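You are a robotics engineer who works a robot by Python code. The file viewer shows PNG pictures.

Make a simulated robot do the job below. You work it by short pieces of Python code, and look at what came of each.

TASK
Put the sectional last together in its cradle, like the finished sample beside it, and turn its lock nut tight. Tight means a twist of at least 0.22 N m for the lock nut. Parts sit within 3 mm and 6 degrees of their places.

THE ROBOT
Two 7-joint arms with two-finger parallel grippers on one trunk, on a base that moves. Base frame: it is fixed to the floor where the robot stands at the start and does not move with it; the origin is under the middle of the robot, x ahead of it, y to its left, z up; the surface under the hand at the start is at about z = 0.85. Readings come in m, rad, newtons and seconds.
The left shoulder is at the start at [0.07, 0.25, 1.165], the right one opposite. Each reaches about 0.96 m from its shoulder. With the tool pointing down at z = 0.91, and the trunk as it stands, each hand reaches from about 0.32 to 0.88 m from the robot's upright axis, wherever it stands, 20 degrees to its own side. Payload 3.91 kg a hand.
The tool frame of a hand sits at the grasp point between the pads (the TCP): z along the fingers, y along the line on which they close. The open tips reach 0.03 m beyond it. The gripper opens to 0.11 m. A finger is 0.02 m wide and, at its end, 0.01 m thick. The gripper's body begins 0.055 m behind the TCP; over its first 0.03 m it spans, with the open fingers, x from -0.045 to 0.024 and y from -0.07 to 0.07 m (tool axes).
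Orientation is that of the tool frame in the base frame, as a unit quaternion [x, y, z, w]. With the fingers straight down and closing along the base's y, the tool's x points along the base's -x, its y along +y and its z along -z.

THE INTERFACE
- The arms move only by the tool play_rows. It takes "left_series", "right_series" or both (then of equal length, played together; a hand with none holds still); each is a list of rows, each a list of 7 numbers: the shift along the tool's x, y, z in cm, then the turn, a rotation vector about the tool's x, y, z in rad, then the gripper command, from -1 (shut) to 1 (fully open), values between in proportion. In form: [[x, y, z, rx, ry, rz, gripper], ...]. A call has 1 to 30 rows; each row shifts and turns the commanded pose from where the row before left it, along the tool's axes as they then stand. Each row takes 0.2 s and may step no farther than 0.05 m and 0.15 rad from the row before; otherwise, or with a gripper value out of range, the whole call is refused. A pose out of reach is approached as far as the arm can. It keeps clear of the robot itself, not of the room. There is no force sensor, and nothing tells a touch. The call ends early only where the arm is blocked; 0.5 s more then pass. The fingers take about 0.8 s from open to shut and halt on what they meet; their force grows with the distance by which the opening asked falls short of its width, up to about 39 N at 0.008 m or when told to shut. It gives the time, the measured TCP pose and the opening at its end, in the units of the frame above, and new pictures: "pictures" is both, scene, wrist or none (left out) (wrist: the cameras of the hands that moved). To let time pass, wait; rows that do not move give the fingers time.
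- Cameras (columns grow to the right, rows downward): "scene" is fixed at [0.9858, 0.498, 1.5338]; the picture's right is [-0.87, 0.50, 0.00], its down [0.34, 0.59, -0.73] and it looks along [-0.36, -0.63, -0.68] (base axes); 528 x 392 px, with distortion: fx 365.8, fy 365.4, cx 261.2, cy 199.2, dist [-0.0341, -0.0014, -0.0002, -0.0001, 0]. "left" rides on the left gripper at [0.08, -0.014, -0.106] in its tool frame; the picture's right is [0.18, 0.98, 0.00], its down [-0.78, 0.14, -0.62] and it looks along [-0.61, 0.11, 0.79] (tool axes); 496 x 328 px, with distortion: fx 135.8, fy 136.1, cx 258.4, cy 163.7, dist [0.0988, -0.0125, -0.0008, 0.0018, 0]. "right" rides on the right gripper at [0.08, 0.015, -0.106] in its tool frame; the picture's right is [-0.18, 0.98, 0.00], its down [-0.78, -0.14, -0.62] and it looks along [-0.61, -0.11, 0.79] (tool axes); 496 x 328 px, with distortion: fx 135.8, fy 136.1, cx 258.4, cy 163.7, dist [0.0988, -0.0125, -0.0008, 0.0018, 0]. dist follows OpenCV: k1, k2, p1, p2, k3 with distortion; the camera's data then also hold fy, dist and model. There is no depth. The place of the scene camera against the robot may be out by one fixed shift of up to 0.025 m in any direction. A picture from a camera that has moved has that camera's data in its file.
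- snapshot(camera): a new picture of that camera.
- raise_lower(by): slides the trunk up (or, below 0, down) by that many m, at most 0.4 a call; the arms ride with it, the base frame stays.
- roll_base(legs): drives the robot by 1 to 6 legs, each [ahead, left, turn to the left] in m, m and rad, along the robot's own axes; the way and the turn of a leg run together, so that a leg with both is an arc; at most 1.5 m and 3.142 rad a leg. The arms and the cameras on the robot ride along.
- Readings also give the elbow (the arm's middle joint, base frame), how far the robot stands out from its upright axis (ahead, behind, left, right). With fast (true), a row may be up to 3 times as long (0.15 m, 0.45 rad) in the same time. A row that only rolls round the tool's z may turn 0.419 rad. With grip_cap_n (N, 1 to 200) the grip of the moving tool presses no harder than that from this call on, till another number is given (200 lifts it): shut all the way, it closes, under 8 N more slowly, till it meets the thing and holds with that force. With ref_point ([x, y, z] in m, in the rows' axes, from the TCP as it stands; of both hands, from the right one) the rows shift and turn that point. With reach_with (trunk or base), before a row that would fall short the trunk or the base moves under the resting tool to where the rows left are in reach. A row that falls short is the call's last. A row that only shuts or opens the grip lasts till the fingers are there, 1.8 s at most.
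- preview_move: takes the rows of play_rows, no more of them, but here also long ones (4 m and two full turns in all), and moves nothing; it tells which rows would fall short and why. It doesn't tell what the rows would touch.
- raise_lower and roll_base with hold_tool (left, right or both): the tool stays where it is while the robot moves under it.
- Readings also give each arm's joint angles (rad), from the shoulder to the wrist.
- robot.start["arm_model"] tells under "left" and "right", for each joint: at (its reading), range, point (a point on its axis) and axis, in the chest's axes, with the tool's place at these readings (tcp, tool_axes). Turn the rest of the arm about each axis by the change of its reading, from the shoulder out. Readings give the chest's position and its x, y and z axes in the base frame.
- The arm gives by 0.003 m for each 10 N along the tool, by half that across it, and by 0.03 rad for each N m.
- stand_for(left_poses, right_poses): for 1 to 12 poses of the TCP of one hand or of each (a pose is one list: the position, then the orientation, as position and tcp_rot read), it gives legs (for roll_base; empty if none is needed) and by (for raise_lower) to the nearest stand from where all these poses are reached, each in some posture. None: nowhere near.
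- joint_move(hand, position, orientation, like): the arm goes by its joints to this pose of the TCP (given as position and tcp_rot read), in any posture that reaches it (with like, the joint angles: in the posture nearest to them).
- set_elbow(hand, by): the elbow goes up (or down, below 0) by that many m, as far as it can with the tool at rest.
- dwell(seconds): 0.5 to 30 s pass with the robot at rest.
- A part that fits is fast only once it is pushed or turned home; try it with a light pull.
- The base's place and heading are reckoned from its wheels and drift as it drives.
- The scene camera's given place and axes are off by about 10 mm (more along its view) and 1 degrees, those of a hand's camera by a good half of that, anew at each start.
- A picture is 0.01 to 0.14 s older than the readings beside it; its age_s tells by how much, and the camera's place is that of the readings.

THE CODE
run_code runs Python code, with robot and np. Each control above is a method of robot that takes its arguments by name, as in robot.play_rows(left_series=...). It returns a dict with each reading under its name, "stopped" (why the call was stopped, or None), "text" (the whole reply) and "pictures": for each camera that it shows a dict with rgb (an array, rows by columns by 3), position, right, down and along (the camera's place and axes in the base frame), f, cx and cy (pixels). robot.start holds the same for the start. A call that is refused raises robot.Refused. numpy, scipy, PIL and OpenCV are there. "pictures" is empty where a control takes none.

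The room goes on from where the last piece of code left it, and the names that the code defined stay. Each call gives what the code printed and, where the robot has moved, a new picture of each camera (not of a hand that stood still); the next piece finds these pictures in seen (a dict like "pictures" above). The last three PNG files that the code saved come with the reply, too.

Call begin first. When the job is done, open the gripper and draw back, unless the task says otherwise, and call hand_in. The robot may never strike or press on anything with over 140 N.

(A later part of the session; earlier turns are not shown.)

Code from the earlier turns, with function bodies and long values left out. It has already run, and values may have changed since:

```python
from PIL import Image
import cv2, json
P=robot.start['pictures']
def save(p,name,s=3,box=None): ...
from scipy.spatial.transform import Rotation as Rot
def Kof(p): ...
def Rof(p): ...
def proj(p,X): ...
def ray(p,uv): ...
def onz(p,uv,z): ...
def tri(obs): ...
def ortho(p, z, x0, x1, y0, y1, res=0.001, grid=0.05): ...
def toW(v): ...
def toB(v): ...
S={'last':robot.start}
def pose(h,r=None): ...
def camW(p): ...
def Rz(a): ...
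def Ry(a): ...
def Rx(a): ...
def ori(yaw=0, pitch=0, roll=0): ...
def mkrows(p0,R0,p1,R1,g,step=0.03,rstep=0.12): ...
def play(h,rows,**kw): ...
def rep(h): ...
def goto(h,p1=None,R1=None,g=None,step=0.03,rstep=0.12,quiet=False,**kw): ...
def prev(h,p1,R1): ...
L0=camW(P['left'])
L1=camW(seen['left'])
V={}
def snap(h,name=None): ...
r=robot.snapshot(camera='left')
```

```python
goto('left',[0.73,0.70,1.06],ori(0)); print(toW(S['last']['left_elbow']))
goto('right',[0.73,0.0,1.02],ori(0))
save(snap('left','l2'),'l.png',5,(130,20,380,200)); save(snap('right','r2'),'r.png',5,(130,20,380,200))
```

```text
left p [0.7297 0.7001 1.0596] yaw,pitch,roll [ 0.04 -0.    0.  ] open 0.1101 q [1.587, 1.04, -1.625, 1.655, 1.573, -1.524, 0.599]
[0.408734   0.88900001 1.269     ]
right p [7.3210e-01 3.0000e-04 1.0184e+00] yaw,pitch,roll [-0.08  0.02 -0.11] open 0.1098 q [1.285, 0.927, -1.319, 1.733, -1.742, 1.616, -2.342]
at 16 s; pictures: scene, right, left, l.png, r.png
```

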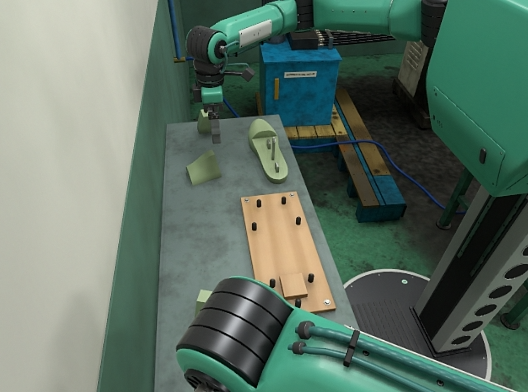

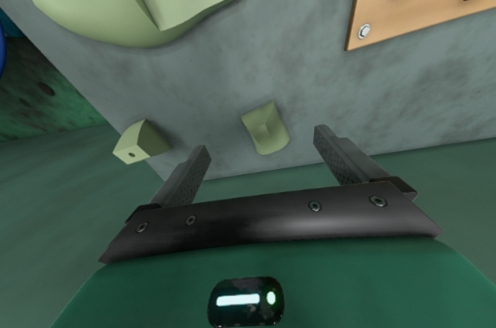

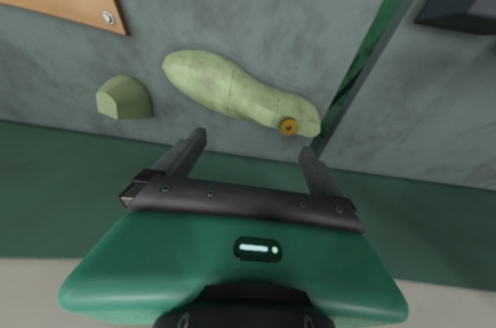

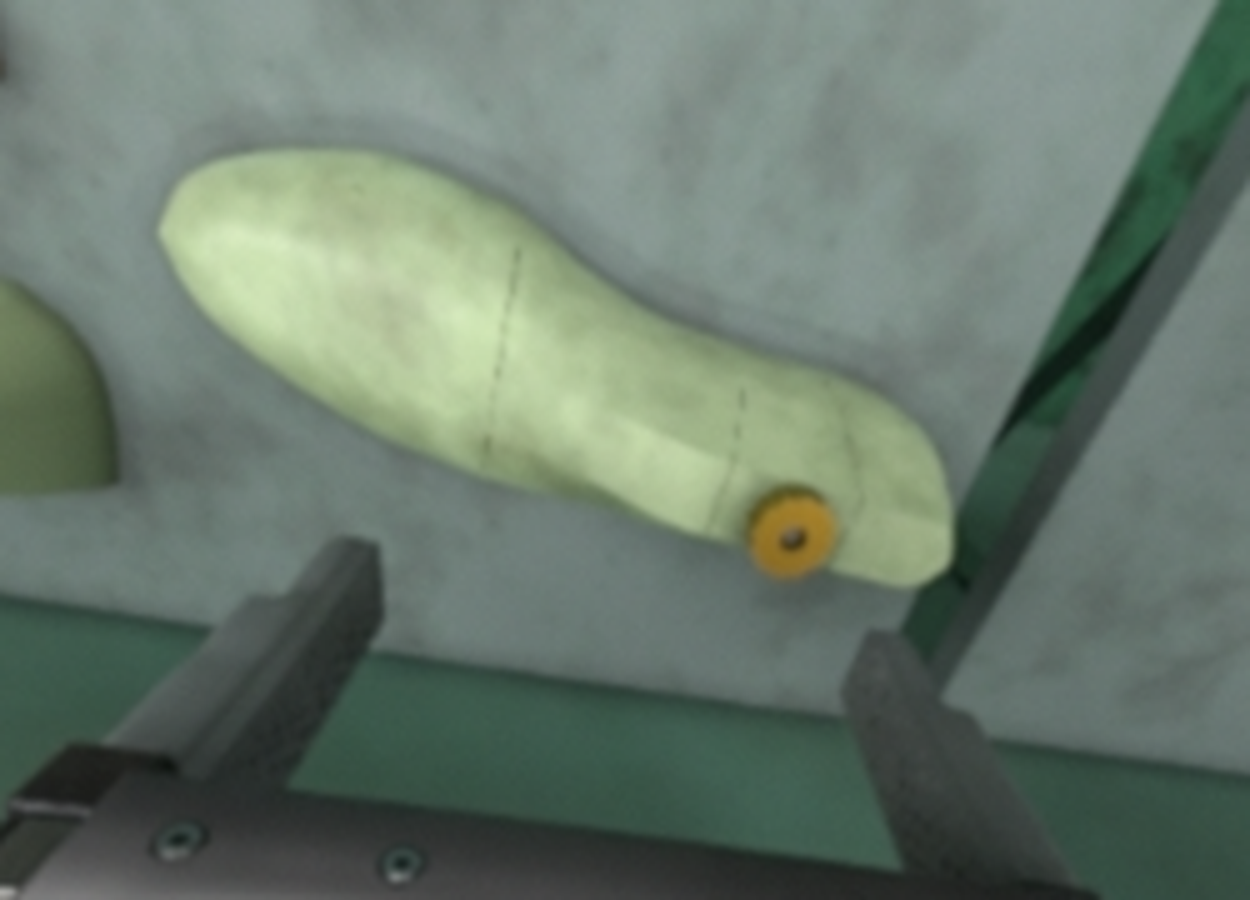

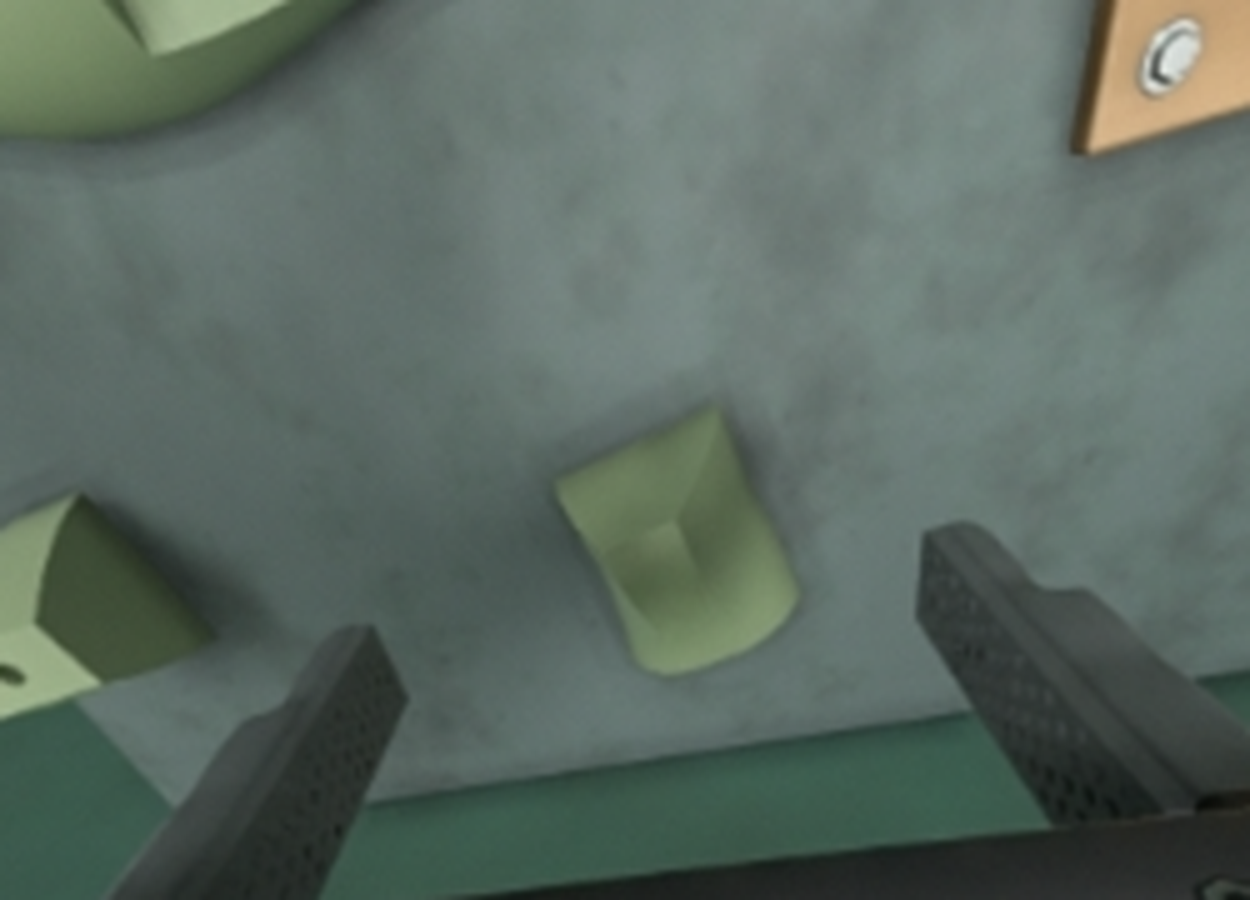

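```python
goto('left',[0.50,0.68,1.15],ori(0)); print(toW(S['last']['left_elbow']))
goto('right',[0.62,0.22,1.05],ori(0))
print(S['last']['text'])
snap('right','c0')
for y in(45,90,135,-45,-90):
    print('--',y);prev('right',[0.62,0.22,1.05],ori(y))
```

```text
left p [0.4996 0.6799 1.151 ] yaw,pitch,roll [0.04 0.2  0.16] open 0.1101 q [1.682, 1.461, -1.445, 2.349, 1.742, -1.73, 0.887]
[0.25050273 0.94745499 1.2802    ]
right p [0.6189 0.2192 1.0524] yaw,pitch,roll [0.04 0.11 0.02] open 0.1098 q [1.306, 0.571, -1.34, 2.023, -1.742, 1.738, -1.714]
clock: 20.4
left_position: [0.7153, 0.4487, 1.1509]
left_tcp_rot: [0.187, 0.982, 0.001, -0.001]
left_opening: 0.1101
left_joint angles: [1.684, 1.461, -1.445, 2.349, 1.745, -1.731, 0.887]
left_elbow: [0.5817, 0.7887, 1.2802]
right_position: [0.6561, -0.024, 1.0524]
right_tcp_rot: [0.187, 0.982, 0.0, 0.001]
right_opening: 0.1098
right_joint angles: [1.306, 0.571, -1.34, 2.023, -1.742, 1.738, -1.714]
right_elbow: [0.4543, -0.3296, 1.1845]
right joints allow a turn about the tool's z of: [4.712, -1.222]
trunk travel left (down, up): [-0.706, 0.234]
robot x, y, heading: [0.2342, 0.2324, -0.362]
stands out: [0.533, 0.29, 0.72, 0.523]
chest position: [0.2348, 0.233, 1.2705]
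chest axes: [[0.9362, -0.3514, -0.0031], [0.3514, 0.9362, -0.0007], [0.0031, -0.0004, 1.0]]
-- 45
every row is in reach
-- 90
right hand would fall short: row 10, 11 (row 10: joint 7 at its end (1 is at the shoulder); short by 0.001 m and 0.122 rad; another posture of the arm reaches the last pose; with reach_with the robot looks for a place from which the rows are in reach)
-- 135
right hand would fall short: row 10, 11, 12, 13, 14, 15, 16 (row 10: joint 7 at its end (1 is at the shoulder); short by 0.002 m and 0.157 rad; another posture of the arm reaches the last pose; with reach_with the robot looks for a place from which the rows are in reach)
-- -45
every row is in reach
-- -90
every row is in reach
at 20 s; pictures: scene, right, left
```

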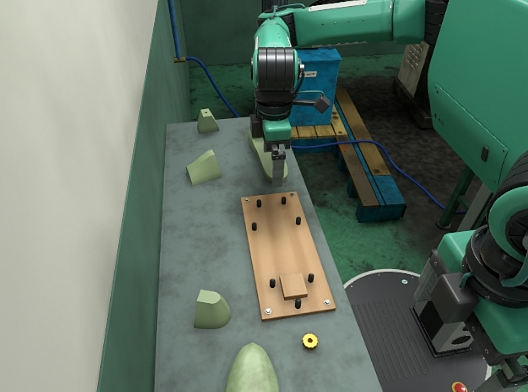

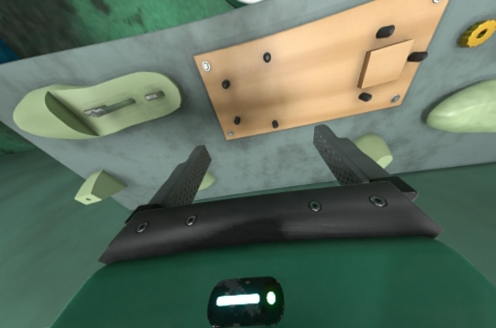

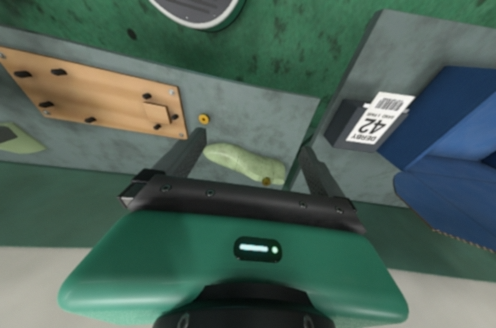

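```python
def fine(h,p1,R1,n=2,tol=0.0004,**kw):
    goto(h,p1,R1,quiet=True,**kw)
    for i in range(n):
        p,R=pose(h)
        if np.linalg.norm(p-p1)<tol and Rot.from_matrix(R.T@R1).magnitude()<0.004: break
        goto(h,p1,R1,quiet=True)
    rep(h)
views=[([0.62,0.25,1.0],ori(50)),([0.62,0.30,0.98],ori(0)),([0.60,0.30,1.0],ori(0,20)),([0.63,0.30,1.02],ori(-45)),([0.60,0.28,1.0],ori(-90)),([0.60,0.20,0.97],ori(-90,-12)),([0.60,0.27,1.02],ori(-135)),([0.58,0.27,1.0],ori(-180))]
for i,(p,R) in enumerate(views):
    r=goto('right',p,R); 
    if r['stopped']: break
    robot.dwell(seconds=0.5)
    snap('right','c%d'%(i+1))
def sheet(names,fn,s=1.5,cols=3,box=(0,0,496,220)):
    ims=[Image.fromarray(V[n]['rgb']).crop(box) for n in names]
    w,h=int(ims[0].width*s),int(ims[0].height*s)
    o=Image.new('RGB',(w*cols,h*((len(ims)+cols-1)//cols)))
    for i,m in enumerate(ims): o.paste(m.resize((w,h),Image.LANCZOS),(i%cols*w,i//cols*h))
    o.save(fn)
sheet(['c%d'%i for i in range(9) if 'c%d'%i in V],'sh.png',1.2)
```

```text
right p [0.6196 0.2484 0.9994] yaw,pitch,roll [ 5.009e+01 -3.000e-02 -1.100e-01] open 0.1098 q [1.288, 0.504, -1.463, 1.957, -1.815, 1.635, -2.567]
right p [0.6214 0.3007 0.9807] yaw,pitch,roll [ 0.04 -0.45 -0.09] open 0.1098 q [1.211, 0.367, -1.424, 1.864, -1.885, 1.676, -1.669]
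right p [0.5969 0.3001 1.0008] yaw,pitch,roll [ 0.19 20.15  0.65] open 0.1098 q [1.255, 0.38, -1.522, 2.105, -2.213, 1.693, -1.459]
right p [0.6316 0.3014 1.019 ] yaw,pitch,roll [-45.4    0.38  -0.16] open 0.1098 q [1.258, 0.358, -1.379, 1.855, -1.84, 1.73, -0.883]
right p [0.6004 0.2783 0.9986] yaw,pitch,roll [-9.032e+01 -3.000e-02  1.600e-01] open 0.1098 q [1.211, 0.421, -1.379, 1.972, -1.864, 1.731, -0.054]
right p [0.5981 0.2009 0.9716] yaw,pitch,roll [-89.57 -11.95  -0.17] open 0.1098 q [1.079, 0.719, -1.306, 2.091, -1.871, 1.487, -0.258]
right p [0.5997 0.269  1.0191] yaw,pitch,roll [-135.33   -0.2     0.16] open 0.1098 q [1.232, 0.443, -1.346, 1.997, -1.827, 1.761, 0.731]
right p [0.5828 0.2704 1.0011] yaw,pitch,roll [-1.7996e+02  1.6000e-01 -2.0000e-01] open 0.1098 q [1.199, 0.445, -1.367, 2.033, -1.857, 1.745, 1.545]
at 39 s; pictures: scene, right, sh.png
```

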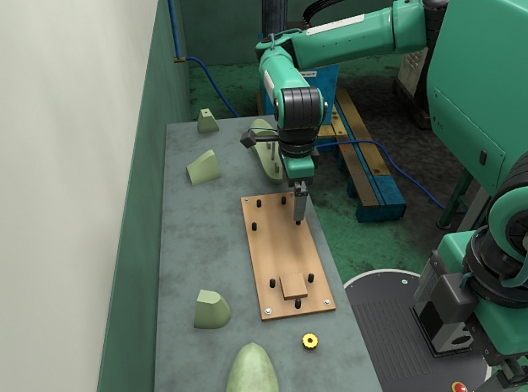

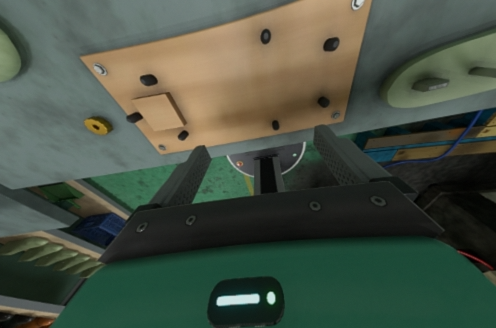

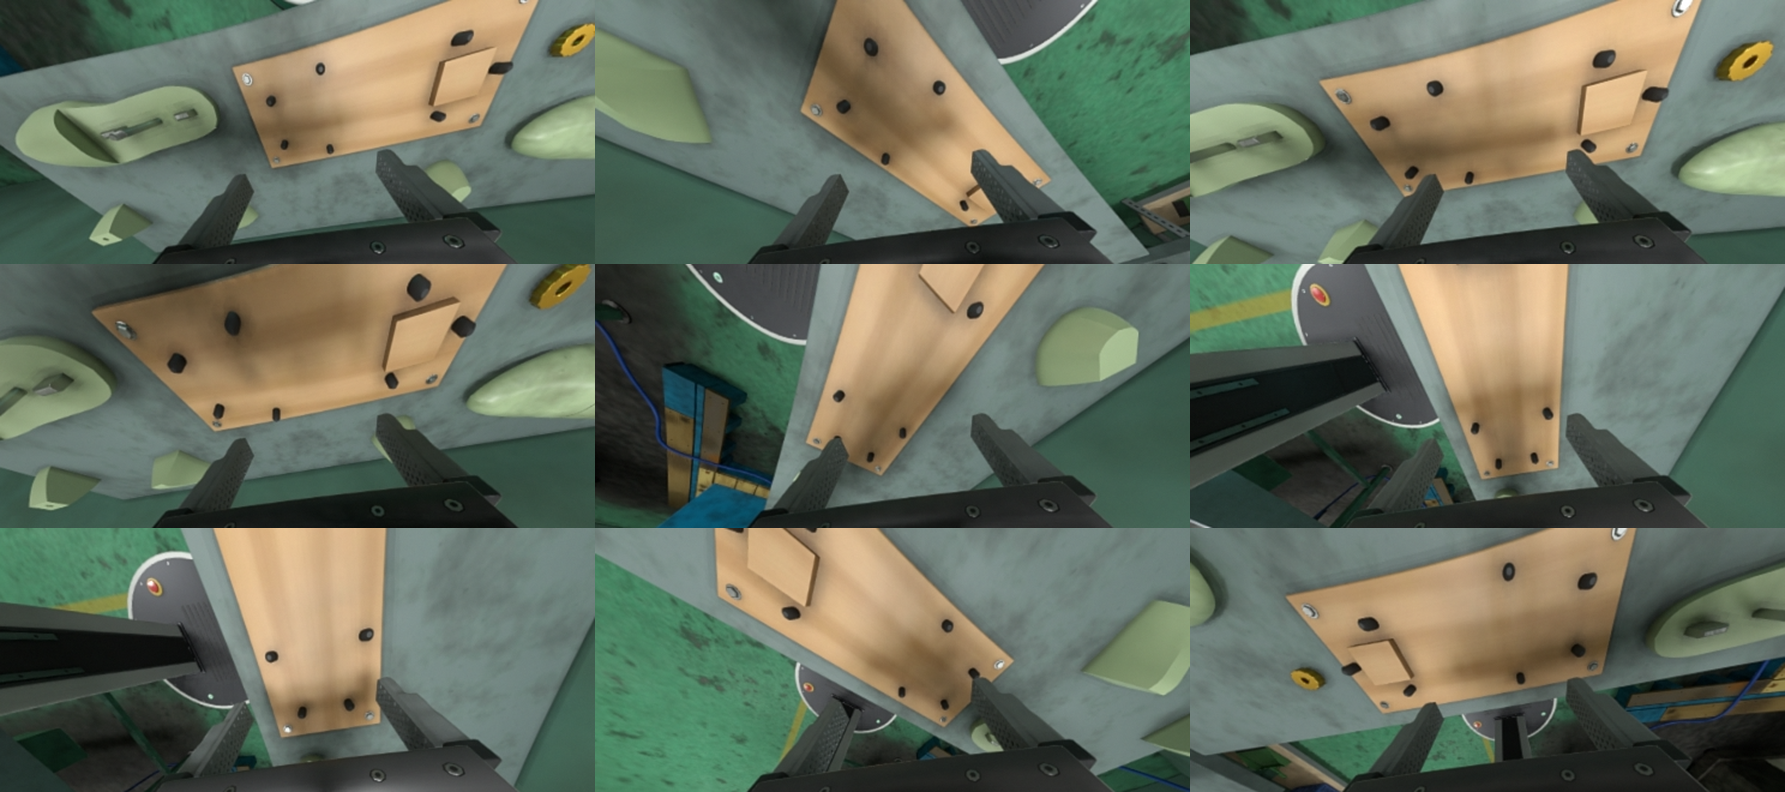

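```python
from scipy import ndimage as ndi
from scipy.optimize import least_squares
c0px=[(226,84),(237,121),(275,124),(267,58),(385,32),(365,97),(418,57)]
pins=np.array([onz(V['c0'],[q],0.872)[0] for q in c0px]);print(pins)
def blobs(p,X):
    g=p['rgb'].astype(float)[:,:,0]   # red channel: wood is bright
    g=cv2.resize(g,None,fx=4,fy=4,interpolation=cv2.INTER_CUBIC)
    out={}
    for j,uv in enumerate(proj(p,X)):
        if not(12<uv[0]<484 and 10<uv[1]<180): continue
        c=((uv+.5)*4-.5).astype(int); R_=70
        x0,y0=max(c[0]-R_,0),max(c[1]-R_,0)
        w=g[y0:c[1]+R_,x0:c[0]+R_]
        bg=np.percentile(w,65); lo=np.percentile(w,0.7)
        lab,n=ndi.label(w<lo+0.42*(bg-lo))
        best=None
        for l in range(1,n+1):
            m=ndi.binary_fill_holes(lab==l); yy,xx=np.nonzero(m)
            if len(xx)<150 or xx.min()==0 or yy.min()==0 or xx.max()==w.shape[1]-1 or yy.max()==w.shape[0]-1: continue
            q=(np.array([xx.mean()+x0,yy.mean()+y0])+.5)/4-.5
            d=np.linalg.norm(q-uv)
            if d<10 and(best is None or d<best[0]): best=(d,q)
        if best: out[j]=best[1]
    return out
names=['c%d'%i for i in range(9)]+['r0','r1']
OB={n:blobs(V[n],pins) for n in names}
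for n in names: print(n,{j:np.round(q-proj(V[n],pins[j])[0],1).tolist() for j,q in OB[n].items()})
```

```text
[[0.5694081  0.16827207 0.872     ]
 [0.63656044 0.16897727 0.872     ]
 [0.65759545 0.24820727 0.872     ]
 [0.54771198 0.2455024  0.872     ]
 [0.55597109 0.41400835 0.872     ]
 [0.64015527 0.41502788 0.872     ]
 [0.59746959 0.47268257 0.872     ]]
c0 {0: [-0.4, -0.2], 1: [-0.2, -1.0], 2: [-0.4, -0.4], 3: [-0.4, -1.0], 4: [-0.3, -0.3], 5: [-0.4, -0.6], 6: [-0.8, -0.7]}
c1 {0: [-5.6, -3.4], 1: [-4.0, -2.6], 2: [-3.5, -1.3], 3: [-3.4, -2.9], 5: [-2.3, -0.9]}
c2 {0: [-1.9, 0.8], 1: [-1.4, 0.0], 2: [-0.8, 0.7], 3: [-1.9, -0.1], 4: [0.1, 0.8], 5: [-0.3, 0.6], 6: [-0.5, 0.5]}
c3 {0: [-2.8, -0.5], 1: [-2.3, -0.6], 2: [-1.8, 0.4], 3: [-2.9, -1.4], 4: [-3.2, 0.7], 5: [-2.3, -0.3], 6: [-4.1, 0.2]}
c4 {1: [1.2, -0.9], 2: [1.8, -0.5], 3: [1.6, -0.4], 5: [3.5, -1.0]}
c5 {0: [3.3, -2.1], 1: [3.0, -2.4], 2: [5.0, -3.7], 3: [3.1, -2.9]}
c6 {0: [4.3, -2.9], 1: [4.7, -3.6], 2: [7.5, -6.0], 3: [3.3, -4.4]}
c7 {0: [2.9, -5.3], 3: [1.7, -5.3]}
c8 {3: [-0.7, -7.8], 4: [-5.0, -7.4]}
r0 {0: [1.6, -0.4], 1: [1.6, -1.2], 2: [0.8, -0.6], 3: [1.2, -0.5], 4: [-0.8, 0.7], 5: [-0.2, -0.5], 6: [-0.1, -0.1]}
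r1 {0: [4.9, -0.6], 1: [4.7, -1.5], 2: [3.8, -0.7]}
at 39 s; pictures: none, as the robot has not moved
```

```python
HE={'right':np.zeros(6),'left':np.zeros(6),'scene':np.zeros(6)}
def corr(p,he=None):
    he=HE[p['h']] if he is None else he
    q=dict(p); R=Rof(p)          # rows: cam axes
    q['position']=p['position']+he[:3]@R
    R2=Rot.from_rotvec(he[3:6]).as_matrix().T@R
    q['right'],q['down'],q['along']=R2
    return q
def C(n): return corr(V[n])
def res(x):
    X=x[6:].reshape(-1,3); o=[]
    for n in names:
        q=corr(V[n],x[:6])
        for j,uv in OB[n].items(): o+=list(proj(q,X[j])[0]-uv)
    return np.r_[o,x[:3]/0.006*0.3,x[3:6]/0.01*0.3]
for it in range(2):
    s=least_squares(res,np.r_[HE['right'],pins.ravel()],loss='soft_l1',f_scale=0.5,x_scale=0.001)
    HE['right']=s.x[:6];pins=s.x[6:].reshape(-1,3)
    if it==0: OB={n:blobs(C(n),pins) for n in names}
print(np.round(s.x[:6],4));print(np.round(pins,4))
cov=np.linalg.inv(s.jac.T@s.jac)*0.3**2;print(np.round(np.sqrt(np.diag(cov))[:9],4))
for n in names: print(n,{j:np.round(q-proj(C(n),pins[j])[0],1).tolist() for j,q in OB[n].items()})
```

```text
[-0.0005  0.0031  0.0127  0.0031  0.0052  0.0047]
[[0.578  0.1699 0.8724]
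 [0.6414 0.1714 0.872 ]
 [0.6636 0.2474 0.8723]
 [0.5564 0.2449 0.8728]
 [0.5656 0.4084 0.8735]
 [0.6468 0.4092 0.8731]
 [0.6047 0.4635 0.8757]]
[0.0003 0.0005 0.0005 0.0018 0.0013 0.0009 0.0002 0.0002 0.0007]
c0 {0: [-0.3, -0.3], 1: [-0.3, -0.2], 2: [-0.3, -0.4], 3: [-0.4, -0.6], 4: [-0.0, -0.9], 5: [-0.2, -0.7], 6: [-0.6, -0.6]}
c1 {0: [-0.0, -0.6], 1: [-0.0, -0.4], 2: [0.1, -0.7], 3: [0.4, -0.8], 5: [0.2, -0.8], 6: [1.2, 8.2]}
c2 {0: [0.9, 0.0], 1: [0.6, -0.1], 2: [0.6, -0.2], 3: [0.6, -0.1], 4: [1.0, -0.3], 5: [0.5, -0.2], 6: [0.2, -0.1]}
c3 {0: [-0.7, 0.3], 1: [-0.6, 0.7], 2: [-0.5, 0.9], 3: [-0.6, 0.2], 4: [-0.7, 0.2], 5: [-0.6, 0.1], 6: [-1.3, -0.2]}
c4 {1: [0.6, -0.3], 2: [0.3, -0.2], 3: [0.7, 0.2], 5: [0.4, 0.6]}
c5 {0: [0.2, -0.2], 1: [0.1, 0.0], 2: [0.2, -0.0], 3: [0.2, -0.2]}
c6 {0: [0.5, 0.4], 1: [0.6, 0.7], 2: [0.6, 1.3], 3: [0.4, 1.3]}
c7 {0: [-0.1, -0.4], 2: [0.1, -0.0], 3: [-0.1, -0.2], 4: [0.0, 0.1]}
c8 {0: [-1.6, 0.1], 1: [-1.0, 0.5], 2: [-0.9, 0.4], 3: [-1.0, -0.1], 4: [-0.3, -0.4], 5: [-0.5, 0.2], 6: [-0.2, -0.5]}
r0 {0: [0.1, -0.0], 1: [-0.1, 0.3], 2: [-0.2, 0.1], 3: [0.1, -0.0], 4: [-0.2, 0.1], 5: [-0.1, -0.0], 6: [0.3, 0.2]}
r1 {0: [0.3, 0.5], 1: [0.1, 0.6], 2: [0.2, 0.4], 3: [0.5, 0.3]}
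at 39 s; pictures: none, as the robot has not moved
```

```python
del OB['c1'][6]
def pert(q,d):
    # small world-frame shift and turn about the TCP
    q=dict(q);Rr=Rot.from_rotvec(d[3:]).as_matrix();c=q['tp']
    q['position']=c+Rr@(q['position']-c)+d[:3]
    for k in('right','down','along'): q[k]=Rr@q[k]
    return q
def res2(x,usef):
    X=x[7:28].reshape(-1,3); D=x[28:].reshape(-1,6); o=[]
    for i,n in enumerate(names):
        q=pert(corr(V[n],x[:6]),D[i]); q['f']*=1+x[6]; q['fy']*=1+x[6]
        js=list(OB[n]); o+=list(((proj(q,X[js])-np.array([OB[n][j] for j in js]))/0.2).ravel())
    return np.r_[o,x[:3]/0.008,x[3:6]/0.01,x[6]/(0.02 if usef else 1e-5),(D[:,:3]/0.0005).ravel(),(D[:,3:]/0.003).ravel()]
for usef in(1,0):
    s=least_squares(res2,np.r_[HE['right'],0,pins.ravel(),np.zeros(6*len(names))],args=(usef,),loss='soft_l1',f_scale=2,x_scale=0.001)
    print(s.cost,np.round(s.x[:7],4),np.round(np.sqrt(np.diag(np.linalg.inv(s.jac.T@s.jac)))[:7],4))
print(np.round(s.x[28:].reshape(-1,6)*1000,1))
HE['right']=s.x[:6];pins=s.x[7:28].reshape(-1,3);print(np.round(pins,4))
def draw(p,polys,fn,s=5,box=(130,60,380,220),pts=None):
    im=np.array(Image.fromarray(p['rgb']).crop(box).resize((int((box[2]-box[0])*s),int((box[3]-box[1])*s)),Image.BICUBIC))
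    cols=[(255,0,0),(255,255,0),(0,255,255),(255,0,255),(0,0,255)]
    T=lambda X:((proj(p,X)-box[:2]+.5)*s-.5)
    for i,L in enumerate(polys):
        cv2.polylines(im,[(T(L)*16).astype(np.int32)],False,cols[i%5],1,cv2.LINE_AA,4)
    if pts is not None:
        for q in T(pts): cv2.circle(im,tuple((q*16).astype(int)),40,(255,0,0),1,cv2.LINE_AA,4)
    if fn: Image.fromarray(im).save(fn)
    return im
p=C('c2')
def tw(p,X): return p['tp']+np.asarray(X)@p['tR'].T
F=[tw(p,[[0.01,sg*0.055,-0.03],[0.01,sg*0.055,0.03],[0.01,sg*0.065,0.03],[0.01,sg*0.055,0.03],[-0.01,sg*0.055,0.03],[-0.01,sg*0.055,-0.03]]) for sg in(1,-1)]
draw(p,F,'a.png',6,(110,100,390,220))
draw(V['c2'],F,'b.png',6,(110,100,390,220))
```

```text
29.851151142993032 [-0.0007 -0.0001  0.0129 -0.005   0.006   0.004   0.0006] [0.0005 0.0013 0.0017 0.0026 0.0023 0.0024 0.0034]
29.866029205809212 [-0.0007 -0.0001  0.013  -0.0049  0.0059  0.004   0.    ] [0.0005 0.0013 0.0015 0.0026 0.0023 0.0023 0.    ]
[[ 0.3  0.2 -0.1  1.  -2.7 -0.7]
 [ 0.6  0.4  0.   0.9 -3.6 -0.8]
 [ 0.2 -0.5 -0.1 -1.1 -2.2  0.2]
 [-0.   0.2 -0.5  4.9  3.1  1.9]
 [-0.5  0.2  0.4 -0.8  1.3  0.7]
 [-0.1 -0.1 -0.1  0.7  0.4  0.1]
 [-0.2  0.4 -0.3  0.4  0.7 -1.2]
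 [ 0.1 -0.   0.  -0.7 -0.2 -1.2]
 [-0.  -0.9  0.8 -2.8  0.5  1.9]
 [-0.1  0.1 -0.  -0.6  1.9  1. ]
 [-0.1 -0.2 -0.1 -2.4  1.5  0.1]]
[[0.5782 0.1698 0.8696]
 [0.6419 0.1711 0.8699]
 [0.6639 0.2473 0.8698]
 [0.5563 0.2448 0.8698]
 [0.5653 0.4091 0.8699]
 [0.6466 0.4097 0.8705]
 [0.6047 0.4644 0.8719]]
at 39 s; pictures: a.png, b.png
```

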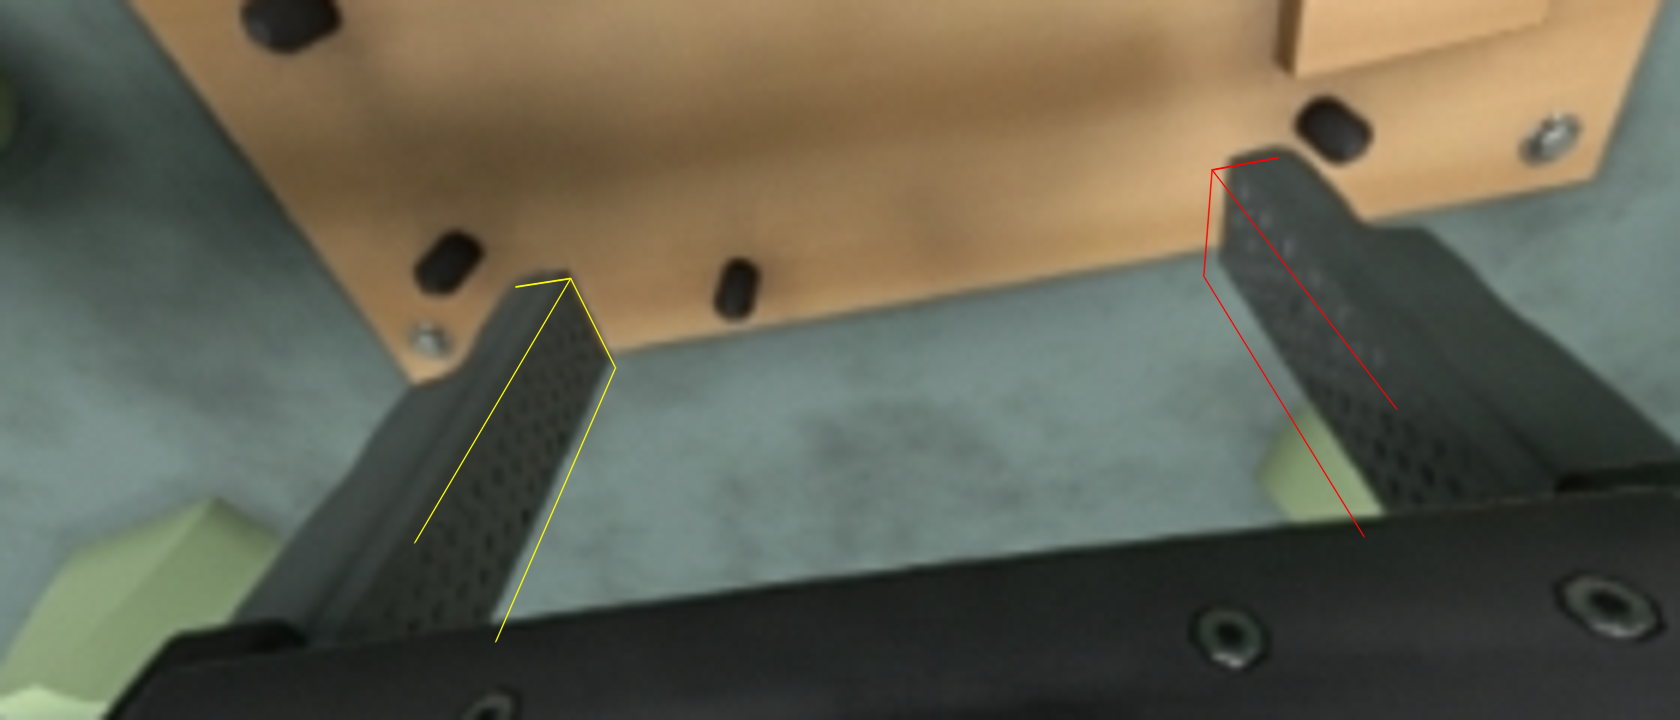

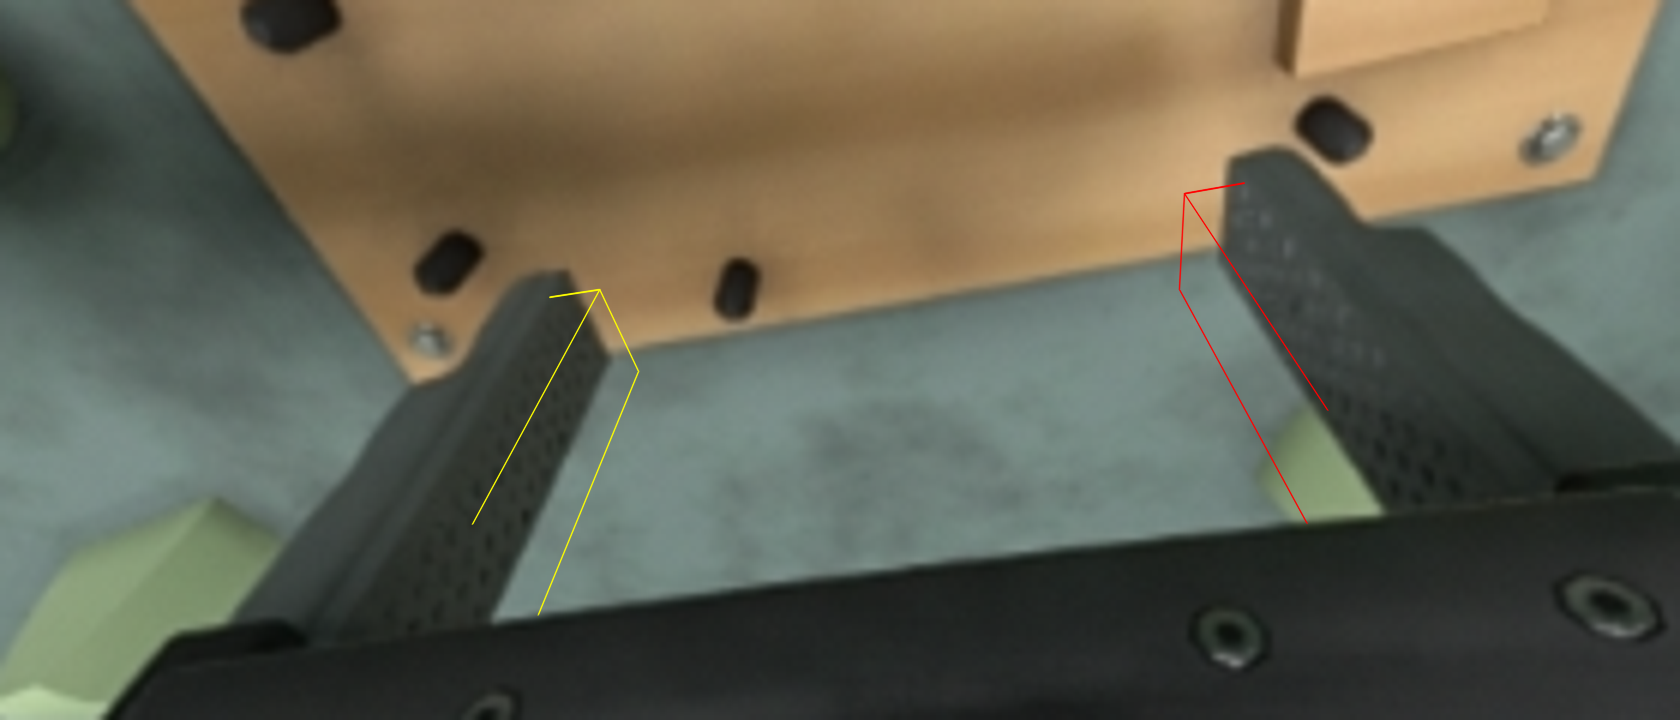

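```python
views=[([0.60,0.30,1.02],ori(-90,30)),([0.60,0.33,1.0],ori(-45,0,-25)),([0.62,0.30,1.0],ori(0,0,-30)),([0.62,0.30,1.0],ori(0,0,28)),([0.60,0.30,0.99],ori(0,35)),([0.66,0.30,1.0],ori(0,-15)),([0.66,0.20,0.97],ori(0)),([0.66,0.40,0.99],ori(0))]
for i,(p,R) in enumerate(views):
    r=goto('right',p,R); 
    if r['stopped']: break
    S['last']=robot.dwell(seconds=0.5)
    snap('right','c%d'%(i+9))
new=['c%d'%i for i in range(9,17) if 'c%d'%i in V]
sheet(new,'sh.png',1.2)
for n in new: OB[n]=blobs(C(n),pins); print(n,{j:np.round(q-proj(C(n),pins[j])[0],1).tolist() for j,q in OB[n].items()})
```

```text
right p [0.5999 0.3003 1.0197] yaw,pitch,roll [-89.75  30.24  -0.31] open 0.1098 q [1.702, 0.086, -1.909, 1.747, -1.459, 1.752, 0.066]
right p [0.5986 0.3311 0.9979] yaw,pitch,roll [-4.500e+01 -1.000e-02 -2.502e+01] open 0.1098 q [1.538, 0.136, -1.761, 1.6, -1.332, 1.71, -0.874]
right p [0.6184 0.2982 1.0013] yaw,pitch,roll [  0.19  -0.19 -30.23] open 0.1098 q [1.656, 0.089, -1.913, 1.686, -1.513, 1.756, -1.553]
right p [0.6216 0.3006 0.9996] yaw,pitch,roll [ 0.05  0.15 28.3 ] open 0.1098 q [1.419, 0.602, -1.658, 1.988, -1.676, 0.976, -1.754]
right p [0.6008 0.3009 0.9907] yaw,pitch,roll [-2.600e-01  3.484e+01 -3.000e-02] open 0.1098 q [1.536, 0.305, -1.897, 2.171, -2.361, 1.553, -1.136]
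right p [0.659 0.301 0.998] yaw,pitch,roll [  0.12 -14.79   0.24] open 0.1098 q [1.477, 0.33, -1.655, 1.609, -1.417, 1.527, -1.857]
right p [0.6616 0.1981 0.9733] yaw,pitch,roll [-0.08 -0.    0.  ] open 0.1098 q [1.485, 0.597, -1.742, 1.88, -1.71, 1.382, -1.82]
right p [0.6584 0.3995 0.988 ] yaw,pitch,roll [-0.19  0.02 -0.11] open 0.1098 q [1.475, 0.113, -1.682, 1.564, -1.67, 1.445, -1.66]
c9 {0: [0.1, 0.4], 1: [0.1, 0.3], 2: [0.1, 0.1], 3: [0.1, 0.2]}
c10 {0: [-0.5, 0.2], 1: [-0.1, 0.3], 2: [0.2, -0.2], 3: [-0.5, 0.0], 4: [-0.9, -0.5], 5: [0.4, -0.9]}
c11 {0: [0.0, -0.4], 1: [0.1, -0.2], 2: [0.4, -0.3], 3: [0.3, -0.9], 5: [2.5, -3.4]}
c12 {0: [1.5, 0.1], 1: [1.1, -0.4], 3: [1.1, 0.2], 4: [0.1, 0.4], 5: [-0.0, 0.0], 6: [-0.0, 0.2]}
c13 {0: [0.3, 0.4], 1: [0.2, 1.5], 2: [0.1, 0.8], 5: [-0.0, 0.3]}
c14 {0: [0.2, -0.4], 1: [0.4, 0.1], 2: [0.5, 0.4], 3: [0.4, -0.8], 4: [1.8, -1.2], 5: [1.5, -0.3], 6: [1.9, -0.6]}
c15 {0: [-0.1, -0.6], 1: [0.2, 0.2], 2: [0.2, -0.2], 5: [0.9, -0.7]}
c16 {0: [1.9, 0.5], 1: [1.7, 0.4], 2: [1.6, -0.1], 3: [1.9, 0.5], 4: [1.2, -0.0], 5: [1.2, 0.0], 6: [1.0, 0.2]}
at 61 s; pictures: scene, right, sh.png
```

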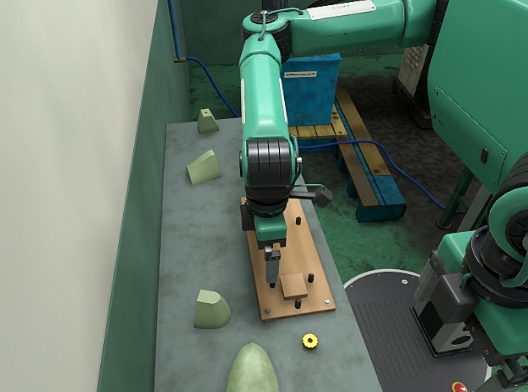

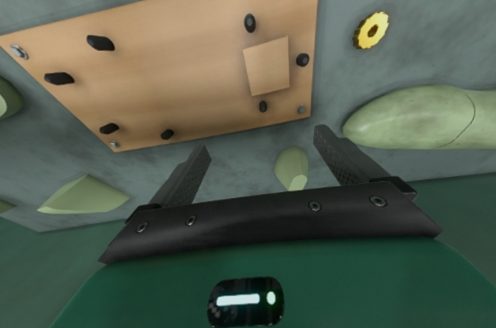

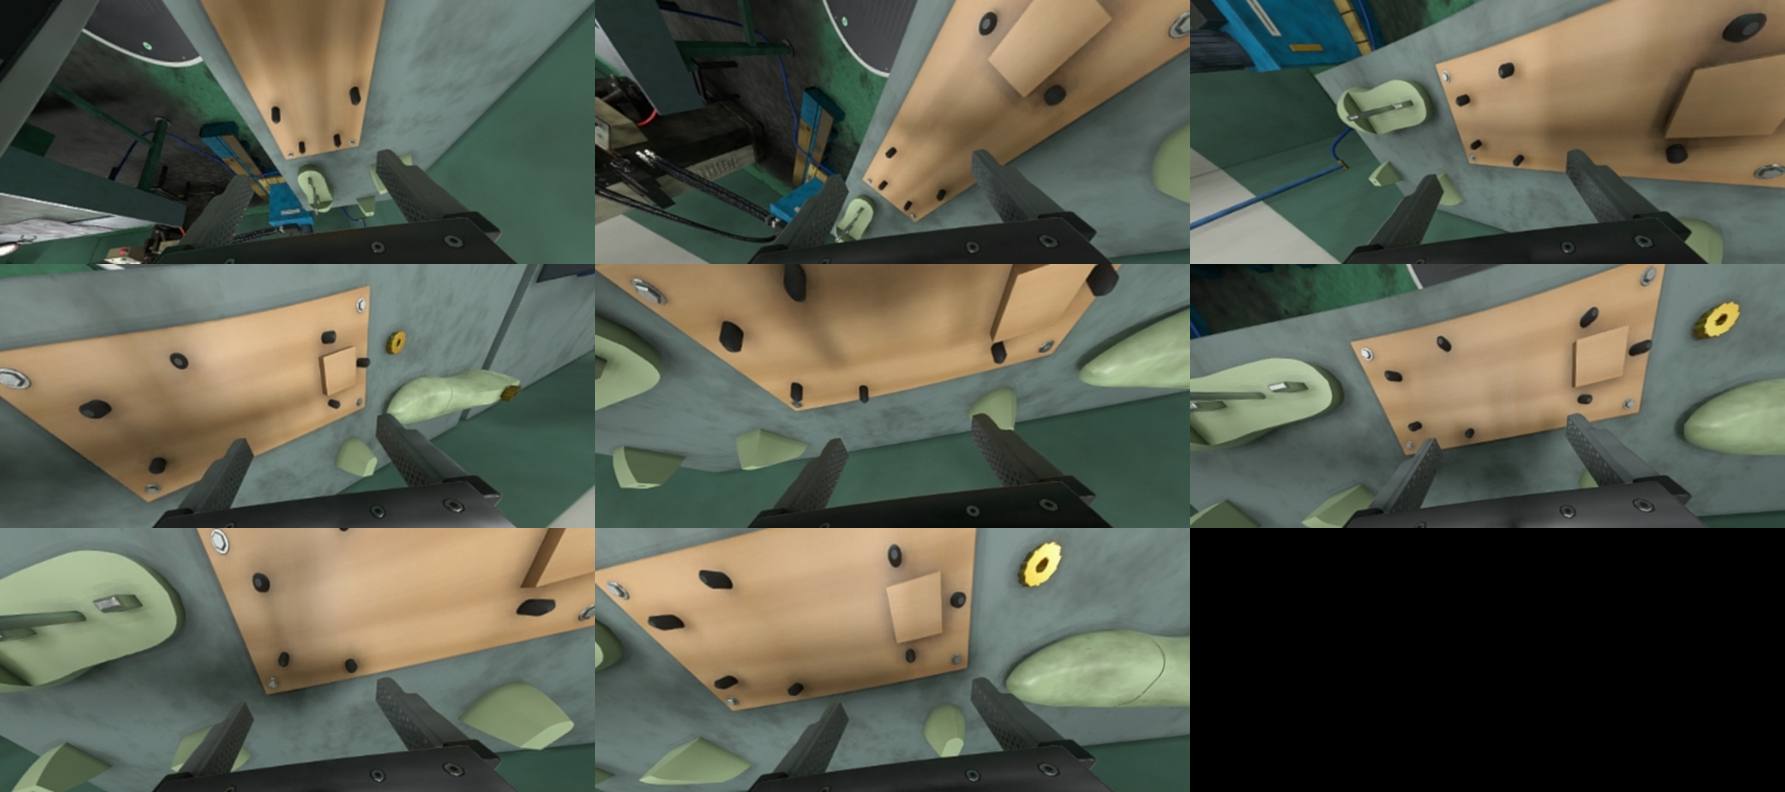

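```python
del OB['c11'][5]
names=names+new
s=least_squares(res2,np.r_[HE['right'],0,pins.ravel(),np.zeros(6*len(names))],args=(0,),loss='soft_l1',f_scale=2,x_scale=0.001)
print(s.cost,np.round(s.x[:7],4),np.round(np.sqrt(np.diag(np.linalg.inv(s.jac.T@s.jac)))[:7],4))
for n,d in zip(names,s.x[28:].reshape(-1,6)): print(n,np.round(d*1000,1))
HE['right']=s.x[:6];pins=s.x[7:28].reshape(-1,3);print(np.round(pins,4))
p=C('c2')
a=draw(p,F,None,4,(110,100,390,220))
o1=ortho(C('c16'),0.86,0.5,0.72,0.10,0.58,0.0004,0.02);o2=ortho(C('c0'),0.86,0.5,0.72,0.10,0.58,0.0004,0.02)
Image.fromarray(a).save('a.png');Image.fromarray(np.vstack([o1,o2])).save('b.png')
```

```text
62.96334838666337 [-0.0008  0.0002  0.0126 -0.0036  0.005   0.0053 -0.    ] [0.0004 0.0006 0.0006 0.0019 0.0017 0.0017 0.    ]
c0 [ 0.3  0.4  0.   1.2 -2.6 -0.4]
c1 [ 0.5  0.6  0.1  1.4 -3.1 -0.4]
c2 [ 0.2 -0.1 -0.1 -1.2 -2.3  0.5]
c3 [-0.   0.6 -0.4  4.3  2.7  2. ]
c4 [-0.4  0.4  0.7  0.   1.   1.4]
c5 [-0.1  0.   0.1  0.7  0.5  0.6]
c6 [-0.2  0.5 -0.1  0.6  0.9 -0.8]
c7 [ 0.   0.   0.1 -0.7  0.4 -0.2]
c8 [-0.1 -0.8  0.9 -2.8  1.4  2.3]
r0 [-0.1 -0.   0.1 -0.5  2.2  1.3]
r1 [-0.2 -0.3 -0.  -2.7  2.3  0.5]
c9 [-0.1  0.1 -0.1  1.3  0.6 -0.1]
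c10 [ 0.2  0.1 -0.5  1.6 -2.  -1.8]
c11 [ 0.4 -0.2  0.  -0.5 -1.8 -0.3]
c12 [-0.3 -0.1  0.9 -0.5  0.4  0. ]
c13 [ 0.1 -0.  -0.3  1.9  4.1  1.6]
c14 [ 0.  -0.7 -1.2 -1.7 -1.8  0.3]
c15 [ 0.2 -0.1 -0.3 -0.3 -0.9 -1.1]
c16 [-0.3 -0.7  0.2 -1.4 -1.1 -1.2]
[[0.5778 0.1699 0.8697]
 [0.6419 0.1712 0.8701]
 [0.664  0.2475 0.8697]
 [0.556  0.2451 0.8698]
 [0.5652 0.4095 0.8702]
 [0.6469 0.4104 0.8701]
 [0.6048 0.4649 0.872 ]]
at 61 s; pictures: a.png, b.png
```

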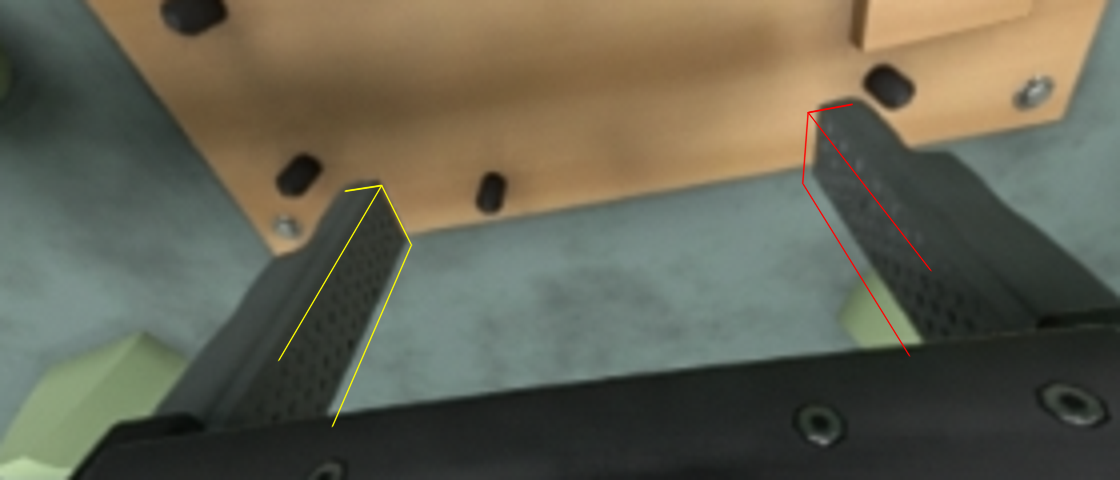

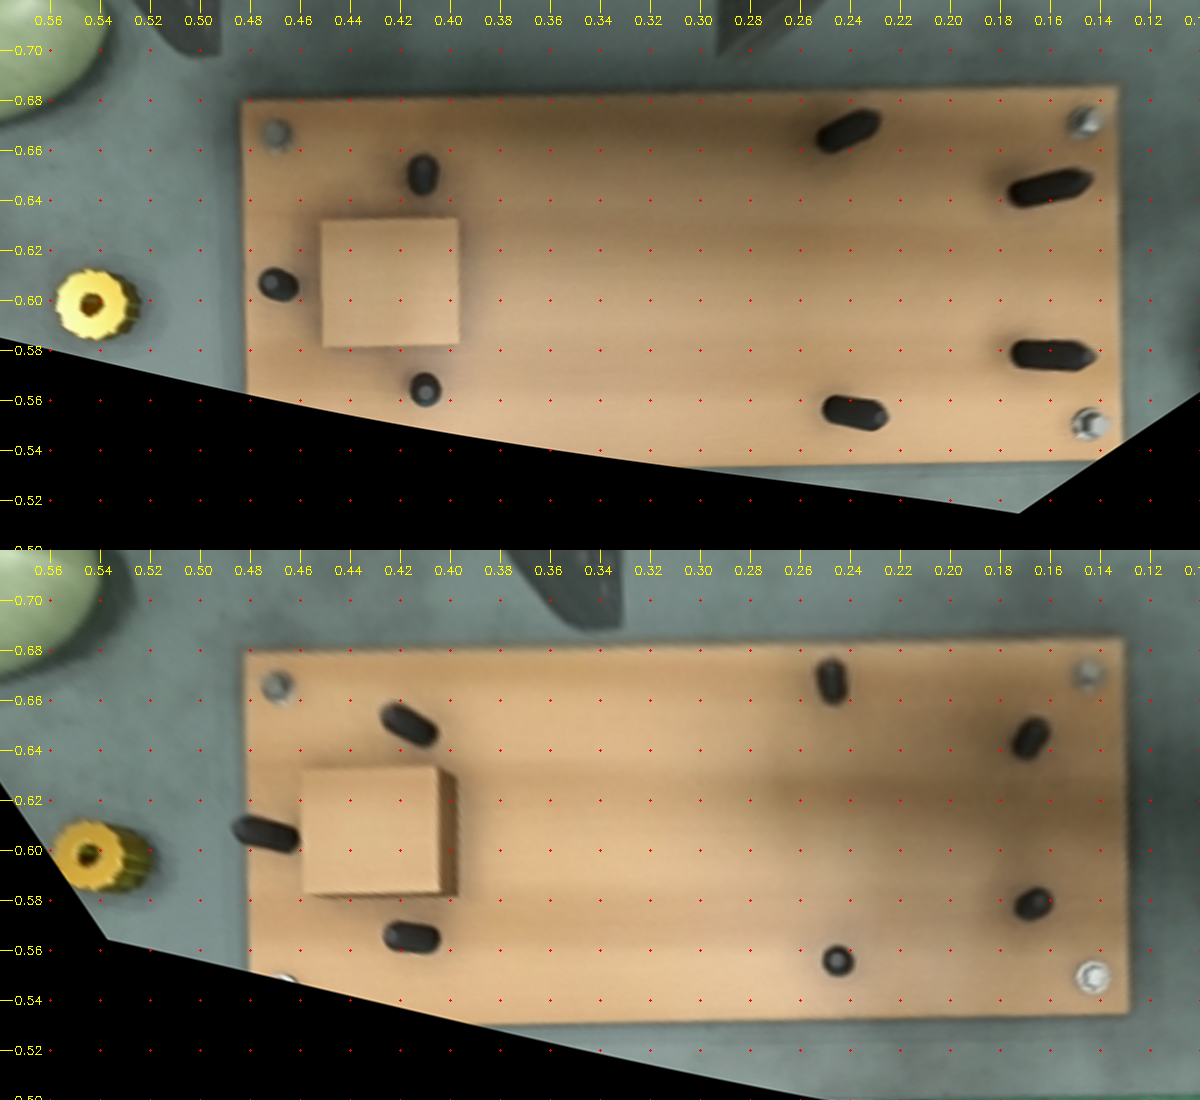

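```python
def look(name,p,R,h='right'):
    r=goto(h,p,R)
    if r['stopped']: raise Exception('stopped')
    S['last']=robot.dwell(seconds=0.5)
    return snap(h,name)
goto('right',[0.62,0.2,1.04],ori(0))
look('s0',[0.63,-0.02,1.02],ori(0))
look('s1',[0.63,-0.12,1.02],ori(0))
prev('right',[0.50,-0.06,0.99],ori(0,35))
save(V['s0'],'a.png',4,(90,0,420,190));save(V['s1'],'b.png',4,(90,0,420,190))
```

```text
right p [0.6196 0.1989 1.041 ] yaw,pitch,roll [-0.08 -0.02  0.11] open 0.1098 q [1.573, 0.637, -1.665, 2.035, -1.616, 1.482, -1.723]
right p [ 0.6303 -0.0194  1.02  ] yaw,pitch,roll [ 0.51  0.13 -0.09] open 0.1098 q [1.539, 1.15, -1.698, 2.053, -1.658, 1.44, -2.224]
right p [ 0.629  -0.1194  1.0198] yaw,pitch,roll [0.04 0.07 0.25] open 0.1098 q [1.518, 1.33, -1.67, 1.969, -1.639, 1.433, -2.48]
right hand would fall short: row 5 (row 5: joint 4 at its end (1 is at the shoulder); short by 0.023 m and 0.105 rad; the last pose is in reach with the trunk moved by 0.05 m; with reach_with the robot looks for a place from which the rows are in reach)
at 67 s; pictures: scene, right, a.png, b.png
```

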